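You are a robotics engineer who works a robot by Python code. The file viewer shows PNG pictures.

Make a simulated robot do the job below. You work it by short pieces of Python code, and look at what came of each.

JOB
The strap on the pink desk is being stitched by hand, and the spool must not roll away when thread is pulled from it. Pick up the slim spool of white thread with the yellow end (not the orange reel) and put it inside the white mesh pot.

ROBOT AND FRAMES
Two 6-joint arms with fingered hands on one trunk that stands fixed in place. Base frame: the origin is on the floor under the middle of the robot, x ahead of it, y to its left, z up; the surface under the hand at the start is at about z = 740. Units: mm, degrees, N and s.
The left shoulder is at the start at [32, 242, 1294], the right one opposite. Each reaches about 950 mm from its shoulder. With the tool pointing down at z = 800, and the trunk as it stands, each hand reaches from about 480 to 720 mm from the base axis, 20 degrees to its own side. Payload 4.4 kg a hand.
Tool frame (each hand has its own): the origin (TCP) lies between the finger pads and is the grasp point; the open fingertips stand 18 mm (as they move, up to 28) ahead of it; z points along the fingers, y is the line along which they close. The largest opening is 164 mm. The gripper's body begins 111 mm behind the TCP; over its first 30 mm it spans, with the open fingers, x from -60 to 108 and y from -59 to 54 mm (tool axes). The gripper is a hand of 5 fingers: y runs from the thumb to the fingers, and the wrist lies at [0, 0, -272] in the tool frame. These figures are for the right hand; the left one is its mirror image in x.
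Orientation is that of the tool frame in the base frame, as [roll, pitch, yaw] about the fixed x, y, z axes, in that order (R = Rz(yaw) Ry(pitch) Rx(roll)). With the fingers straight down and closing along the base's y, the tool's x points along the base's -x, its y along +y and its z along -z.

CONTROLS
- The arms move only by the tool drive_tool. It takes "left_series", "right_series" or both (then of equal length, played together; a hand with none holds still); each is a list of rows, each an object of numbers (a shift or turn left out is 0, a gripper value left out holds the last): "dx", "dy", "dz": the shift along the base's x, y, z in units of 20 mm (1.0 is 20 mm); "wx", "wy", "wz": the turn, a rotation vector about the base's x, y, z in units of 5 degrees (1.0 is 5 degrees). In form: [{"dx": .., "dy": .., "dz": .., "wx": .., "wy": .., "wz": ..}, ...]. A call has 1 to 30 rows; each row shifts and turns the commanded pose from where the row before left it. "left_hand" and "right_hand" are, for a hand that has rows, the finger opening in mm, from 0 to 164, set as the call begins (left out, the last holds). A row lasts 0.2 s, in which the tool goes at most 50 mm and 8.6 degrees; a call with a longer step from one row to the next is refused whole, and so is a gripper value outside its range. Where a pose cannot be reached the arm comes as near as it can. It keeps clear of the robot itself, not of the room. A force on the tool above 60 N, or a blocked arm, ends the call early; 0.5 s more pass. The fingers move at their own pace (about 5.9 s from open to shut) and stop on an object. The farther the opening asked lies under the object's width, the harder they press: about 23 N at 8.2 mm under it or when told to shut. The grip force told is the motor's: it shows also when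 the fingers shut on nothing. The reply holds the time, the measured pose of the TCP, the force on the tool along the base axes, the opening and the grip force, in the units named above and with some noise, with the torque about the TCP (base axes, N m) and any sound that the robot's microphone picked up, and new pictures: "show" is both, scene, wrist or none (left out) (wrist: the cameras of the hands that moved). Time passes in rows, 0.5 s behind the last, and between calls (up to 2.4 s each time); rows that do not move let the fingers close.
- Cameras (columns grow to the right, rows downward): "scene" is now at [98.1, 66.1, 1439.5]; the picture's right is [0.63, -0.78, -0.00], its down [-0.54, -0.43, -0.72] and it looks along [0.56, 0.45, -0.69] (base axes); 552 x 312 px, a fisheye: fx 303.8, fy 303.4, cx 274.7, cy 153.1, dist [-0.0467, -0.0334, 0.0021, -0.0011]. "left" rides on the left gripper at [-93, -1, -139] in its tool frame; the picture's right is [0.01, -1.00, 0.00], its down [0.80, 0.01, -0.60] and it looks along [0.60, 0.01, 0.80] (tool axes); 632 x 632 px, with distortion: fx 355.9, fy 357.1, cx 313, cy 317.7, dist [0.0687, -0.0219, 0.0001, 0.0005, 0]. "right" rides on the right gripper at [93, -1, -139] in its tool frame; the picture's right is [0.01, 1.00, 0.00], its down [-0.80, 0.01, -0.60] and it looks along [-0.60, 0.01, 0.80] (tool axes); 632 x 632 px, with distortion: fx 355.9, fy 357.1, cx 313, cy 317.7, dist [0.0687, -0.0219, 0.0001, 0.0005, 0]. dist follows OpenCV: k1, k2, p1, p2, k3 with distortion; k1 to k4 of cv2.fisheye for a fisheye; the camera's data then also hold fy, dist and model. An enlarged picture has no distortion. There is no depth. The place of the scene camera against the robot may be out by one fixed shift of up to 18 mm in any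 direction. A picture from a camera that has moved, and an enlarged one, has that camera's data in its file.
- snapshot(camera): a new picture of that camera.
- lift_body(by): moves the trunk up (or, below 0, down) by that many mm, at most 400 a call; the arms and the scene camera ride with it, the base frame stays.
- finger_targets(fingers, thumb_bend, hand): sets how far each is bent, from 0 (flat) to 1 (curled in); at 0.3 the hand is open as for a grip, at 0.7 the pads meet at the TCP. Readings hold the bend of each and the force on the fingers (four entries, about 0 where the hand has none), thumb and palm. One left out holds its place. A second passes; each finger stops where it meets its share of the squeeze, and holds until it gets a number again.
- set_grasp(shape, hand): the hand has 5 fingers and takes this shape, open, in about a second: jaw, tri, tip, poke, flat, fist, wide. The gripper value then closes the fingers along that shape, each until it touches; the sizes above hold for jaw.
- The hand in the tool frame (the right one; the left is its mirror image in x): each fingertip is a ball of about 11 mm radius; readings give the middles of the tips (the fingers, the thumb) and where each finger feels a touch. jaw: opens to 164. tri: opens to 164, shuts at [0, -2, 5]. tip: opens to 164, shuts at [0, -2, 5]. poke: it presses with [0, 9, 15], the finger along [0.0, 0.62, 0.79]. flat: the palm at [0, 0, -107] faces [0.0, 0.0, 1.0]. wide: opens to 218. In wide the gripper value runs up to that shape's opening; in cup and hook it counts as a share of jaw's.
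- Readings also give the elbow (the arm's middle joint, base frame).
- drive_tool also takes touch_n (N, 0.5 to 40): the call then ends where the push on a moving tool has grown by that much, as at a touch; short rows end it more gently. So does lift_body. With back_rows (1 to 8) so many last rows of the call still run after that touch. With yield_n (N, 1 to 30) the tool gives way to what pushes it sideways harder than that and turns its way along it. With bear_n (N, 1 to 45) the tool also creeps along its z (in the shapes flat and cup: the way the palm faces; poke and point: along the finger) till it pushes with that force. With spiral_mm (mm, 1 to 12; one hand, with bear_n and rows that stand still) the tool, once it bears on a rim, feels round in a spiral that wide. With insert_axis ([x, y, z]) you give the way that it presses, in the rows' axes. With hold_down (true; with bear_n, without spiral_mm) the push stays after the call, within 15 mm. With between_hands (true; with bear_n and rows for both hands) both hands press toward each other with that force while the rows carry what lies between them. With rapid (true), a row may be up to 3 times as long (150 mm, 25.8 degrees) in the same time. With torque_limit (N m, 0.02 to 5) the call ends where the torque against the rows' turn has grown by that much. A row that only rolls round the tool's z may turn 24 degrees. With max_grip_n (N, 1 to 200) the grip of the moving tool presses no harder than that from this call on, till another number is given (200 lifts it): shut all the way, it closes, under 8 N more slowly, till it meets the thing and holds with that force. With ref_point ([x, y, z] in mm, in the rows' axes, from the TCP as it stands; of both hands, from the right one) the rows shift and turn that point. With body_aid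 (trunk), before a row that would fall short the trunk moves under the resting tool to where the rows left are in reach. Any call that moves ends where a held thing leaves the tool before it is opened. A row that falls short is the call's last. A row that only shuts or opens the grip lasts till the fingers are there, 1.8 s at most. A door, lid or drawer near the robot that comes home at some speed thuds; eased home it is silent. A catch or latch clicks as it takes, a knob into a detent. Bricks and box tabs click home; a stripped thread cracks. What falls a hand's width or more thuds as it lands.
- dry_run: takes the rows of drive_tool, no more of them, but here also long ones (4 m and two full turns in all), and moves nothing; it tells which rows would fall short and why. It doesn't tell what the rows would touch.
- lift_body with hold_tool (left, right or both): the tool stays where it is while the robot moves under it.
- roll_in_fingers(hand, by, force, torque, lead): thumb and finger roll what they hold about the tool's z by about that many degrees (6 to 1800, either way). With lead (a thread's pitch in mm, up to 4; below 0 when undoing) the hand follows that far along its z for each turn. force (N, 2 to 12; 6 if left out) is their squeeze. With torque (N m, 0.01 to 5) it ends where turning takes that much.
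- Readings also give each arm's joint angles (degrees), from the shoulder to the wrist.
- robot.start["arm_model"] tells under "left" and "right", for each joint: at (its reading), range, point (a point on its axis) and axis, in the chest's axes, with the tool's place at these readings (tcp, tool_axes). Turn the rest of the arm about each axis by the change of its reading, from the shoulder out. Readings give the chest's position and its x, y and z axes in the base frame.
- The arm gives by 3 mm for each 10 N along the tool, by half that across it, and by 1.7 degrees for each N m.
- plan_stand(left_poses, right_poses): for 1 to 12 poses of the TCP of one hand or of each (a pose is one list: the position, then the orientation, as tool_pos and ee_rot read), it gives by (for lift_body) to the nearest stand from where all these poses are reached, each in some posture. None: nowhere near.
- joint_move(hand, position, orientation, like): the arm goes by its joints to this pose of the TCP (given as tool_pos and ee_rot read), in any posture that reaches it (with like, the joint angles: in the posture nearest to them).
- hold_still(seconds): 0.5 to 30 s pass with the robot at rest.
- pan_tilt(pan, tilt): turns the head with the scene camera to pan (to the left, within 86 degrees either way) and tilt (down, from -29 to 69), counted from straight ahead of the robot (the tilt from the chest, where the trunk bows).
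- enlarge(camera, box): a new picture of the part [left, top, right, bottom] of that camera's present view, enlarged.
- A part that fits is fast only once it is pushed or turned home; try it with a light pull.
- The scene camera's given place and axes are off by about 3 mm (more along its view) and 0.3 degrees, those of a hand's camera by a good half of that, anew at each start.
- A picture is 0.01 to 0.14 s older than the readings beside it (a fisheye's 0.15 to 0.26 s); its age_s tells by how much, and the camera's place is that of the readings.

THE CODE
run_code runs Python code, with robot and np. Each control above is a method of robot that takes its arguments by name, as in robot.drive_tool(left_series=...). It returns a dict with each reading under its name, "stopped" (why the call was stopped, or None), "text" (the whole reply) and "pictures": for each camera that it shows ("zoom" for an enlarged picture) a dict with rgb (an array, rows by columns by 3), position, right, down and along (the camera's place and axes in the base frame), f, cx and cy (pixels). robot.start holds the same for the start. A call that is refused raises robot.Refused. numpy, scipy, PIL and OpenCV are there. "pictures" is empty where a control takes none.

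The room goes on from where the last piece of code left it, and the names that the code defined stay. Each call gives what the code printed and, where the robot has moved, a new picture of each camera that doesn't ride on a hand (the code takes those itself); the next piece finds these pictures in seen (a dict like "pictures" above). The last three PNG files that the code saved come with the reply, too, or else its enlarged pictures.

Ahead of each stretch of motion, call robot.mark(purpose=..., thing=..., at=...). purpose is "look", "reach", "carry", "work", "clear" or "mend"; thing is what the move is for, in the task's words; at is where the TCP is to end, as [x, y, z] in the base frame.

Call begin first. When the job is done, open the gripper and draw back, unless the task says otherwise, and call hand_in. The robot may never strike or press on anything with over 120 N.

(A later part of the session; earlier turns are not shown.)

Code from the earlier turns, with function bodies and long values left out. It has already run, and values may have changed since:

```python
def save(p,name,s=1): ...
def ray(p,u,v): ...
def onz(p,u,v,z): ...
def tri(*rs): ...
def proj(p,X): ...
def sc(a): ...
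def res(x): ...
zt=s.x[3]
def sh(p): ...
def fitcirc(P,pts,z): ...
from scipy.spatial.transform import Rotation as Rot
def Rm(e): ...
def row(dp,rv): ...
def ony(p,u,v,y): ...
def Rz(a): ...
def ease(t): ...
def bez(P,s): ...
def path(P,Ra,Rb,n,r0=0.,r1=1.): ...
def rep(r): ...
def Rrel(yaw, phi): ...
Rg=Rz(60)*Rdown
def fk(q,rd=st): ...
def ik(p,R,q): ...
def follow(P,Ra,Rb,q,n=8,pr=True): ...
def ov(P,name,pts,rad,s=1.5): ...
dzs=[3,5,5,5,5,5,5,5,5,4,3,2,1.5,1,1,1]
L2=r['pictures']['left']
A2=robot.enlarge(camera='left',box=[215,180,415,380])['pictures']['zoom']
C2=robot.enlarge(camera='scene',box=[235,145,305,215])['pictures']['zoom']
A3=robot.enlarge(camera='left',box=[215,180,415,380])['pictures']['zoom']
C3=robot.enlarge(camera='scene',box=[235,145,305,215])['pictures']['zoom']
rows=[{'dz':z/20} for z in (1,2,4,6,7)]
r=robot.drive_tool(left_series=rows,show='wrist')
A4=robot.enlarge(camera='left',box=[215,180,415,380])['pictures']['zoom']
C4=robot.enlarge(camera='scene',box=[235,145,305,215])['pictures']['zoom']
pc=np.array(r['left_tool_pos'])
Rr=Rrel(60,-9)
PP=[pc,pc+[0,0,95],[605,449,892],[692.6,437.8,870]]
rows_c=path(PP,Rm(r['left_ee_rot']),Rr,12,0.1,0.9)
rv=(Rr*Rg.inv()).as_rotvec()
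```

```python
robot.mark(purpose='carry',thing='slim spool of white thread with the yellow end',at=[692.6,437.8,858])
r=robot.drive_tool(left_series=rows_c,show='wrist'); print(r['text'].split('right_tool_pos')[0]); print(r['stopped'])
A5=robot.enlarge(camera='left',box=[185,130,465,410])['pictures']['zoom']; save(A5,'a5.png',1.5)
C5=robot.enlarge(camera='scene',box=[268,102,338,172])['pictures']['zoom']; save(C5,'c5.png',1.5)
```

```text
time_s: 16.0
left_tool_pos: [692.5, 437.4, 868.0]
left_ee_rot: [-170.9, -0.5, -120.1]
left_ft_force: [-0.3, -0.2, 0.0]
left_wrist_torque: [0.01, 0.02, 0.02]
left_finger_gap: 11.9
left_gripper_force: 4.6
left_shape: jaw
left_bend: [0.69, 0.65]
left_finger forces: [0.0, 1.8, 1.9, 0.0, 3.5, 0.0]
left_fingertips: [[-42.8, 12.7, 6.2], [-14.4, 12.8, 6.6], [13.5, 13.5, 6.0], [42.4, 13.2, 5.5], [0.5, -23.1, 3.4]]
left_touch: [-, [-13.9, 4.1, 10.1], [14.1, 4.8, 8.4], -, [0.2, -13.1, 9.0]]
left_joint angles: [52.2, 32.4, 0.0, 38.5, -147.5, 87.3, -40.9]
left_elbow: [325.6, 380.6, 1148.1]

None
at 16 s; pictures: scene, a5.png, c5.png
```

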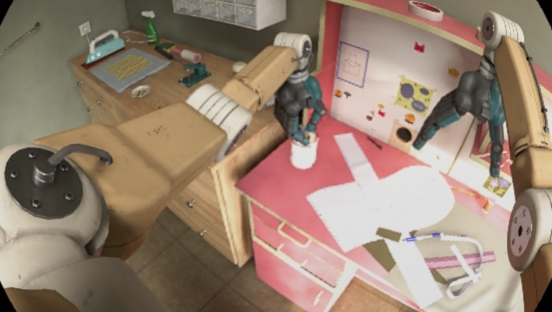

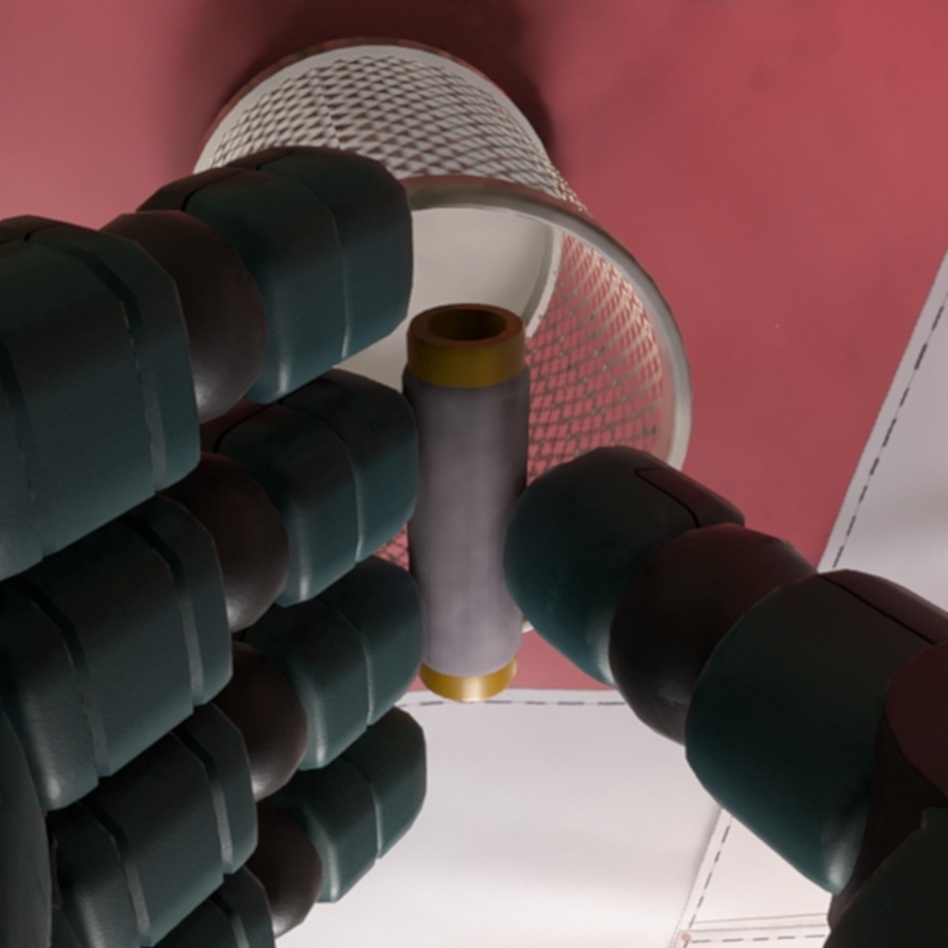

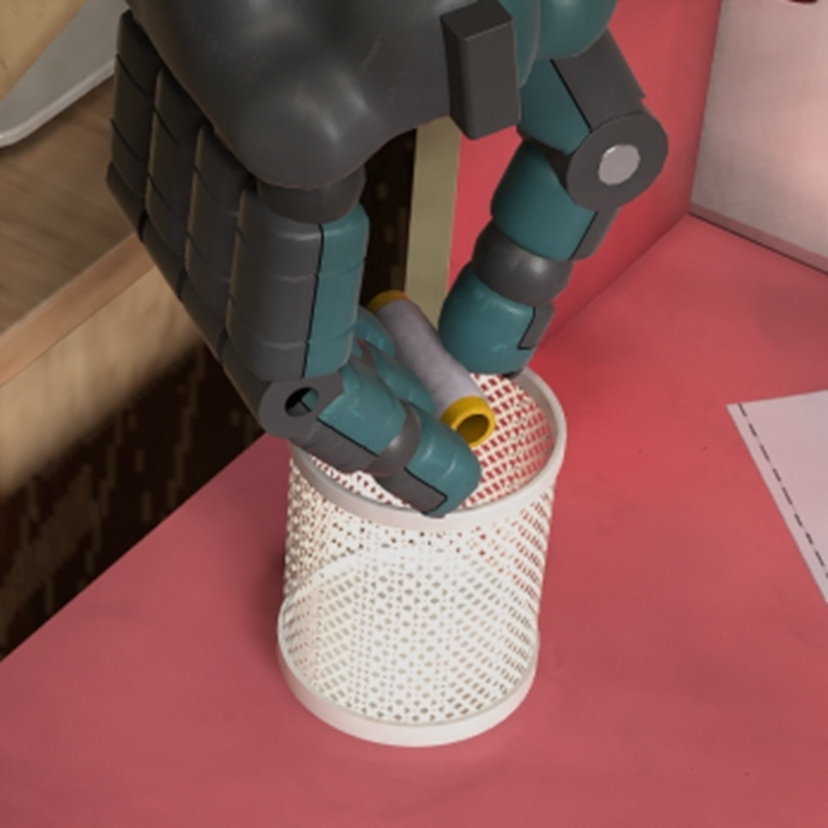

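```python
inner=[sc(p) for p in [(412,208),(460,204),(510,210),(560,228),(610,259),(650,305),(670,355),(676,400),(670,450)]]
basep=[sc(p) for p in [(205,140),(232,96),(280,60),(330,42),(375,36),(425,44),(470,63)]]
print('base',fitcirc(A5,basep,740))
for z in (830,833,835,837,840): print(z,fitcirc(A5,inner,z))
# spool ends in the hand camera's frame, from the picture where it still lay on the desk
def tocam(P,X): X=X-P['position']; return np.array([X@P['right'],X@P['down'],X@P['along']])
def fromcam(P,c): return P['position']+c[0]*P['right']+c[1]*P['down']+c[2]*P['along']
e1=tocam(A3,onz(A3,*sc((511,222)),748.7)); e2=tocam(A3,onz(A3,*sc((511,698)),748.7))
E1,E2=fromcam(A5,e1),fromcam(A5,e2); print(E1,E2,(E1+E2)/2,np.linalg.norm(E1-E2))
print('scene near end',onz(sh(C5),*sc((474,428)),E2[2]),tri(ray(sh(C5),*sc((474,428))),ray(A5,*sc((468,666)))))
print('scene base',fitcirc(sh(C5),[sc(p) for p in [(278,655),(295,695),(345,733),(410,746),(470,736),(520,705),(538,668)]],740))
```

```text
base (array([698.4, 436. ,  41. ]), np.float64(0.36801219412502917))
830 (array([697.4, 432.9,  39.2]), np.float64(0.19468607669530513))
833 (array([697.8, 434.5,  38.5]), np.float64(0.19133711908349937))
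835 (array([698.1, 435.7,  38.1]), np.float64(0.18910448039013517))
837 (array([698.4, 436.8,  37.6]), np.float64(0.18687184214230257))
840 (array([698.8, 438.4,  37. ]), np.float64(0.18352288438808984))
[712.8 461.2 856.4] [684.6 412.2 857.2] [698.7 436.7 856.8] 56.49482578565291
scene near end [678.6 411.9 857.2] (array([682.9, 412.3, 854.9]), [np.float64(2.0373017717075066), np.float64(2.037301771707904)])
scene base (array([694.3, 437. ,  40.9]), np.float64(0.48520704132835846))
at 16 s; pictures: none, as the robot has not moved
```

```python
robot.mark(purpose='carry',thing='slim spool of white thread with the yellow end',at=[692.2,436.7,858.5])
rows=[{k:float(v) for k,v in row(np.array([-0.3,-0.7,-9.5])*w,[0,0,0]).items()} for w in (0.3,0.35,0.22,0.13)]
r=robot.drive_tool(left_series=rows,touch_n=2.5); rep(r)
A6=robot.enlarge(camera='left',box=[185,130,465,410])['pictures']['zoom']; save(A6,'a6.png',1.2)
if r['stopped'] is None and np.linalg.norm(np.array(r['left_tool_pos'])-[692.2,436.7,858.5])<3:
    robot.mark(purpose='clear',thing='slim spool of white thread with the yellow end',at=[692.2,436.7,858.5])
    r=robot.drive_tool(left_series=[{'dx':0.0}],left_hand=28); print(r['text'])
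A7=robot.enlarge(camera='left',box=[185,130,465,410])['pictures']['zoom']; save(A7,'a7.png',1.2)
C7=robot.enlarge(camera='scene',box=[268,102,338,172])['pictures']['zoom']; save(C7,'c7.png',1.5)
```

```text
stopped None
time_s 17.7
left_tool_pos [692.3, 436.0, 859.4]
left_ee_rot [-170.8, -0.2, -120.2]
left_ft_force [1.0, 0.1, 2.5]
left_finger_gap 12.0
left_gripper_force 5.3
left_bend [0.69, 0.65]
left_finger forces [1.9, 2.0, 2.0, 0.1, 3.8, 0.0]
left_fingertips [[-42.8, 12.7, 6.2], [-14.4, 12.8, 6.6], [13.5, 13.5, 6.0], [42.4, 13.2, 5.5], [0.5, -23.1, 3.4]]
left_joint angles [51.8, 31.9, 0.0, 37.8, -147.9, 86.0, -41.0]
time_s: 19.1
left_tool_pos: [691.7, 436.6, 860.5]
left_ee_rot: [-170.8, 0.1, -120.1]
left_ft_force: [1.7, 0.5, 5.0]
left_mean force: [0.94, 0.24, 3.37]
left_wrist_torque: [0.24, -0.04, -0.08]
left_finger_gap: 29.2
left_gripper_force: 0.0
left_shape: jaw
left_bend: [0.63, 0.63]
left_finger forces: [5.6, 0.1, 0.0, 0.1, 0.0, 0.0]
left_fingertips: [[-42.8, 25.2, 6.2], [-13.8, 25.4, 6.9], [14.3, 25.3, 6.0], [44.0, 24.9, 6.8], [-0.2, -29.0, 2.4]]
left_touch: [[-36.2, 27.1, 19.1], -, -, -, -]
left_joint angles: [51.9, 31.9, 0.0, 37.9, -148.1, 86.0, -41.1]
left_elbow: [326.2, 378.1, 1144.9]
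right_tool_pos: [650.3, 16.2, 1066.0]
right_ee_rot: [-179.8, -0.2, 179.9]
right_ft_force: [0.1, 0.7, 0.0]
right_mean force: [0.05, 0.19, 0.07]
right_wrist_torque: [-0.02, -0.03, -0.04]
right_finger_gap: 164.0
right_gripper_force: 0.0
right_shape: jaw
right_bend: [0.3, 0.3]
right_finger forces: [0.1, 0.0, 0.0, 0.0, 0.0, 0.0]
right_fingertips: [[42.9, 92.6, 7.3], [14.0, 93.3, 6.9], [-13.7, 92.2, 7.0], [-43.0, 93.0, 6.6], [0.0, -95.6, 3.7]]
right_joint angles: [77.0, -5.1, 0.0, 46.6, 12.0, -116.7, -62.2]
right_elbow: [369.5, -120.5, 1223.3]
left joints allow a turn about the tool's z of: [130.0, -210.0]
trunk travel left (down, up): [-544.0, 197.0]
chest position: [12.5, 2.5, 1292.0]
chest axes: [[0.9998, -0.0001, -0.0189], [0.0, 1.0, -0.0026], [0.0189, 0.0026, 0.9998]]
head pan, tilt: [38.9, 43.4]
heard: thud
at 19 s; pictures: scene, a6.png, a7.png, c7.png
```

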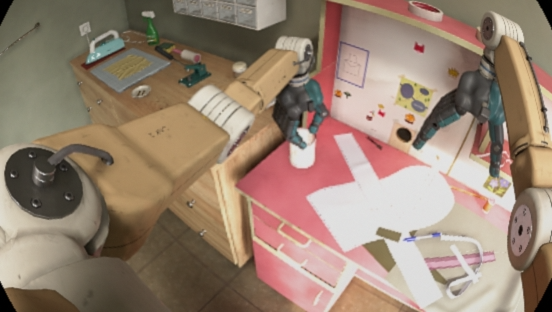

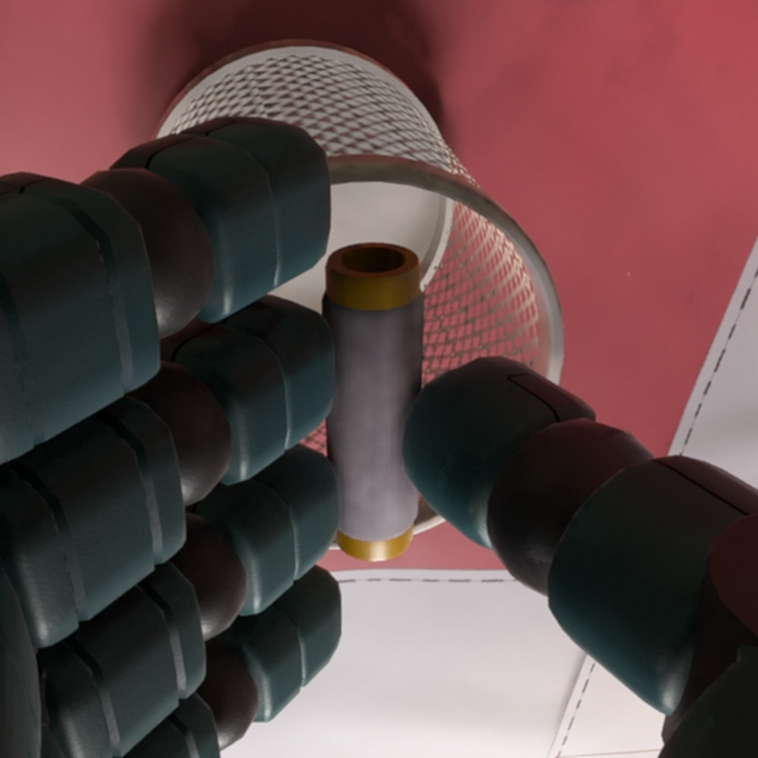

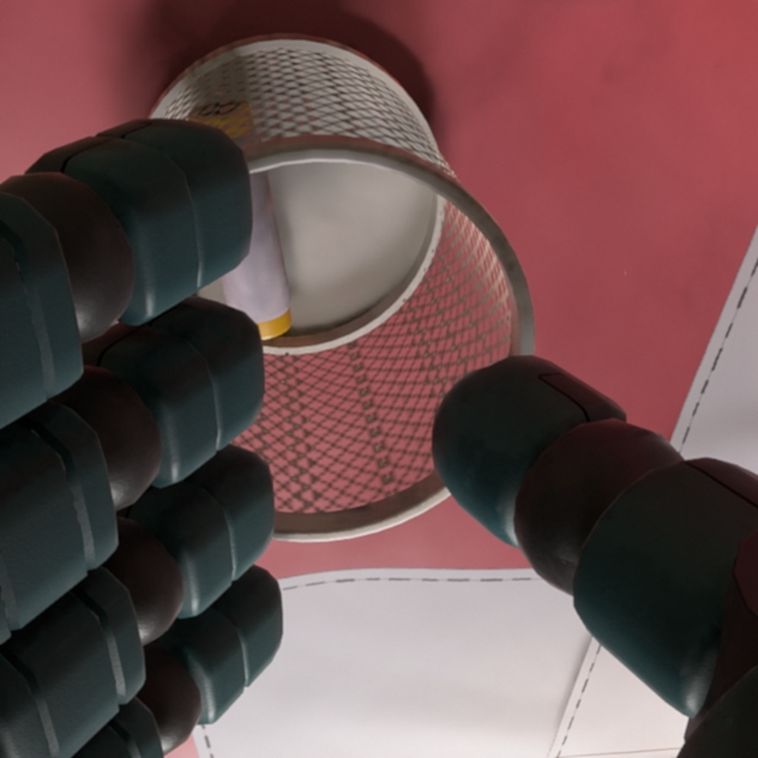

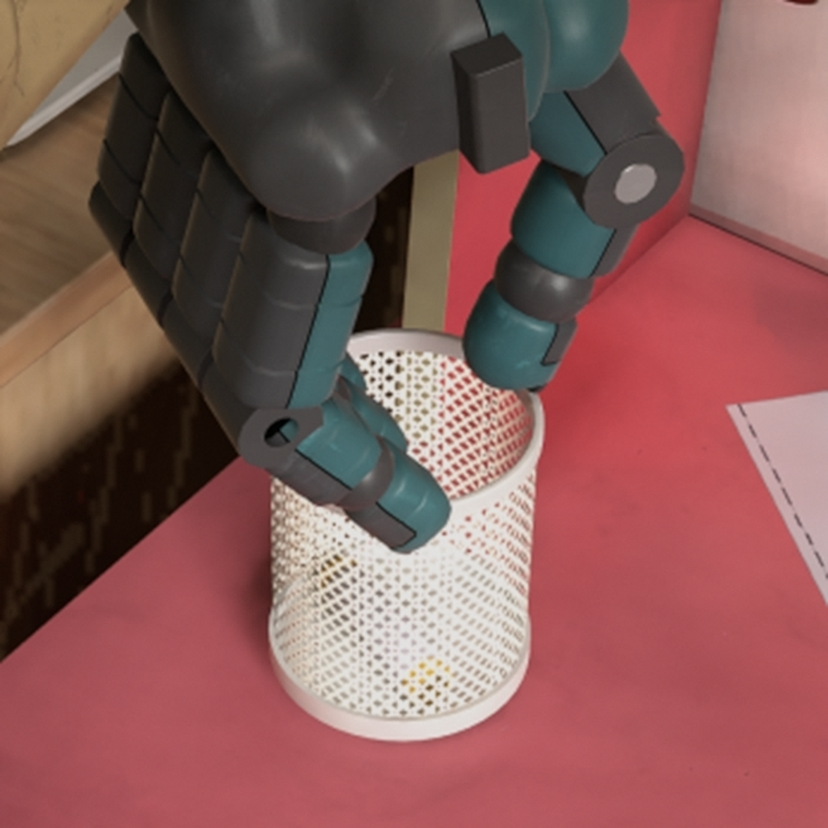

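```python
end=np.array([590,445,970.])
robot.mark(purpose='clear',thing='white mesh pot',at=[float(v) for v in end])
r=robot.drive_tool(left_series=[{'dz':z/20} for z in (1,1.5,2,3.5,6,8)]); rep(r); print('heard' in r['text'])
if r['stopped'] is None and max(r['left_finger forces'])<0.8:
    pc=np.array(r['left_tool_pos'])
    rows=path([pc,pc+[-20,0,60],end],Rg,Rg,9)
    d=robot.dry_run(left_series=rows); print(d['text'])
    if d['text'].startswith('every row'):
        r=robot.drive_tool(left_series=rows,left_hand=85,show='wrist'); rep(r); print('heard' in r['text'])
        save(r['pictures']['left'],'l8.png',1.3)
C8=robot.enlarge(camera='scene',box=[279,122,331,174])['pictures']['zoom']; save(C8,'c8.png',1.5)
```

```text
stopped None
time_s 21.0
left_tool_pos [690.8, 437.3, 880.0]
left_ee_rot [-170.8, -0.4, -120.1]
left_ft_force [0.9, -0.1, 0.7]
left_finger_gap 27.4
left_gripper_force 0.1
left_bend [0.63, 0.63]
left_finger forces [0.0, 0.0, 0.1, 0.0, 0.0, 0.0]
left_fingertips [[-42.6, 24.6, 6.9], [-14.8, 24.7, 6.7], [13.3, 25.0, 7.1], [42.7, 25.3, 7.3], [-0.2, -29.0, 2.4]]
left_joint angles [51.6, 32.8, 0.0, 41.6, -147.2, 89.5, -39.7]
False
every row is in reach
left fingertips at the last pose, as now bent (base frame): [[591.0, 494.0, 961.0], [577.0, 468.0, 961.0], [563.0, 444.0, 961.0], [549.0, 419.0, 961.0], [616.0, 430.0, 973.0]]
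stopped None
time_s 23.8
left_tool_pos [590.8, 445.1, 971.5]
left_ee_rot [-170.8, -0.4, -120.1]
left_ft_force [-0.7, 1.0, 0.3]
left_finger_gap 83.9
left_gripper_force 0.1
left_bend [0.5, 0.49]
left_finger forces [0.0, 0.0, 0.0, 0.0, 0.1, 0.0]
left_fingertips [[-42.6, 52.9, 6.8], [-13.7, 53.5, 6.8], [13.2, 53.4, 6.9], [43.2, 53.1, 6.4], [0.1, -55.9, 3.7]]
left_joint angles [36.0, 44.5, 0.0, 81.0, -131.5, 108.7, -23.9]
False
at 24 s; pictures: scene, l8.png, c8.png
```

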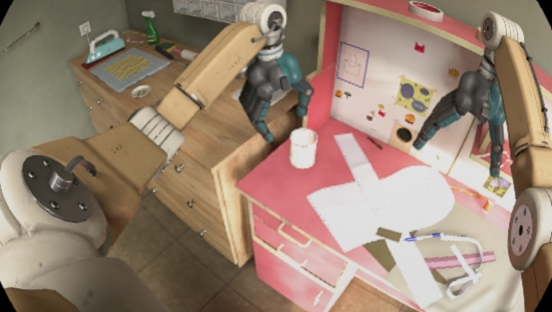

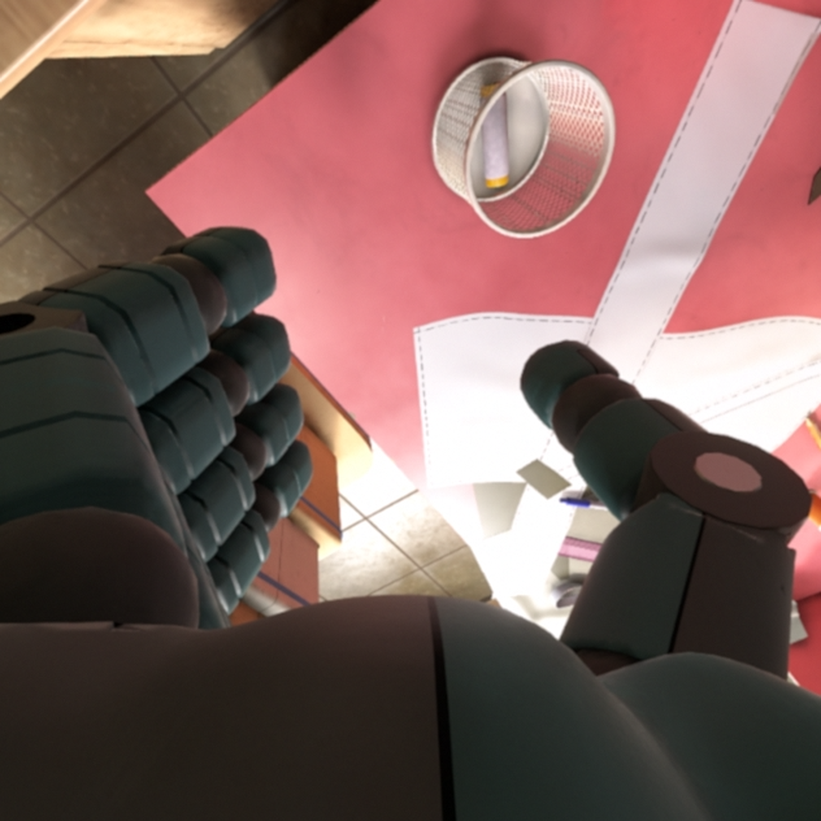

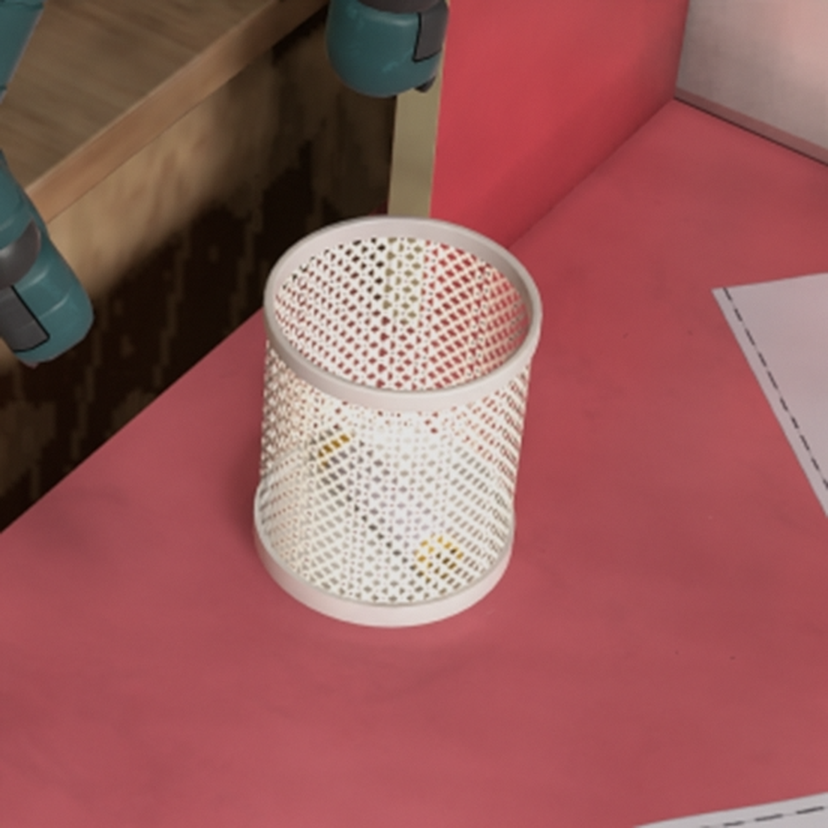

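```python
print('base',fitcirc(sh(C8),[sc(p) for p in [(254,535),(275,583),(325,615),(390,627),(450,616),(495,586),(513,548)]],zt))
print('rim',fitcirc(sh(C8),[sc(p) for p in [(264,298),(286,253),(338,224),(400,216),(465,228),(520,265),(542,315)]],zt+95))
F1=robot.enlarge(camera='left',box=[320,30,490,200])['pictures']['zoom']; save(F1,'f1.png')
F2=robot.enlarge(camera='scene',box=[279,122,331,174])['pictures']['zoom']; save(F2,'f2.png',1.5)
```

```text
base (array([692.9, 440. ,  40.8]), np.float64(0.3382895032784745))
rim (array([693. , 439.9,  40.6]), np.float64(0.3666524603064971))
at 24 s; pictures: f1.png, f2.png
```

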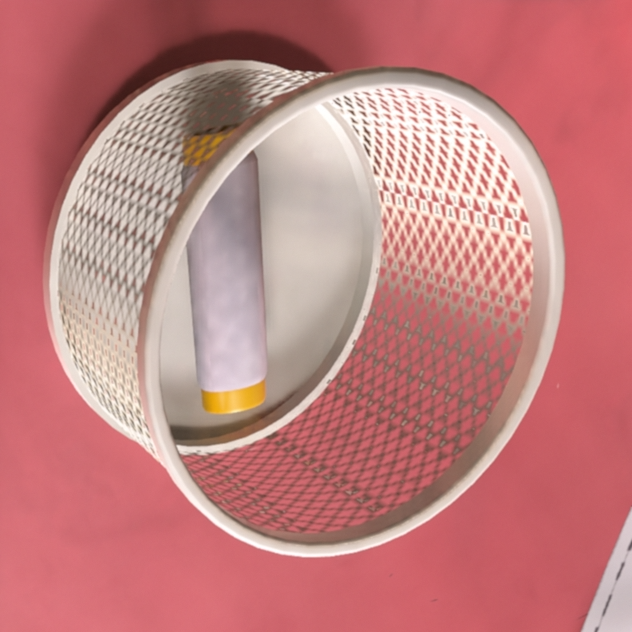

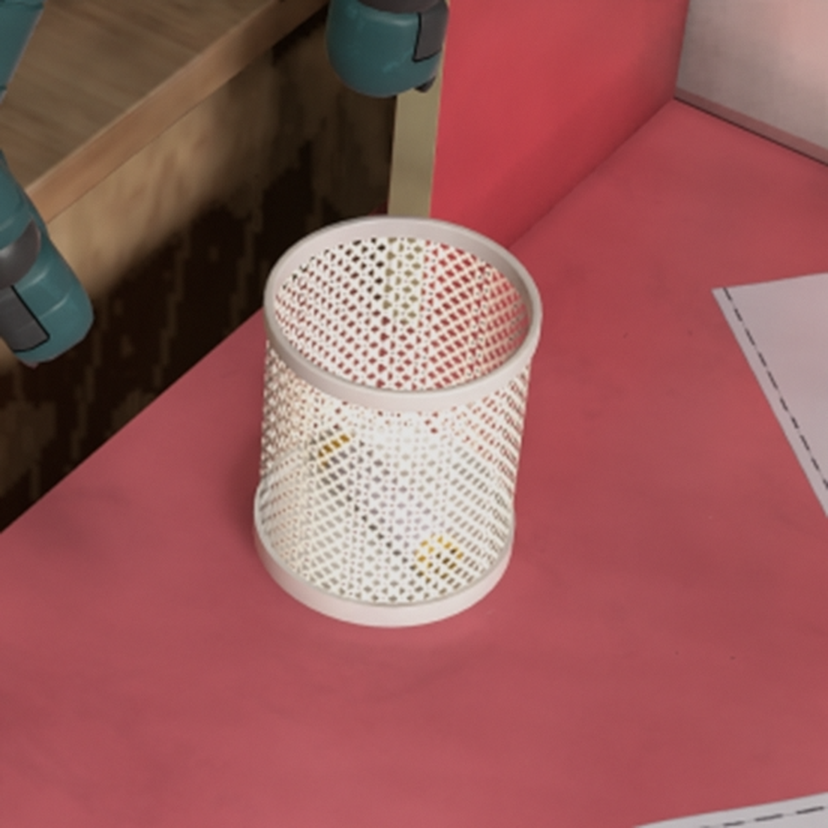

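Request:
hand_in()

```text
Handed in.
```

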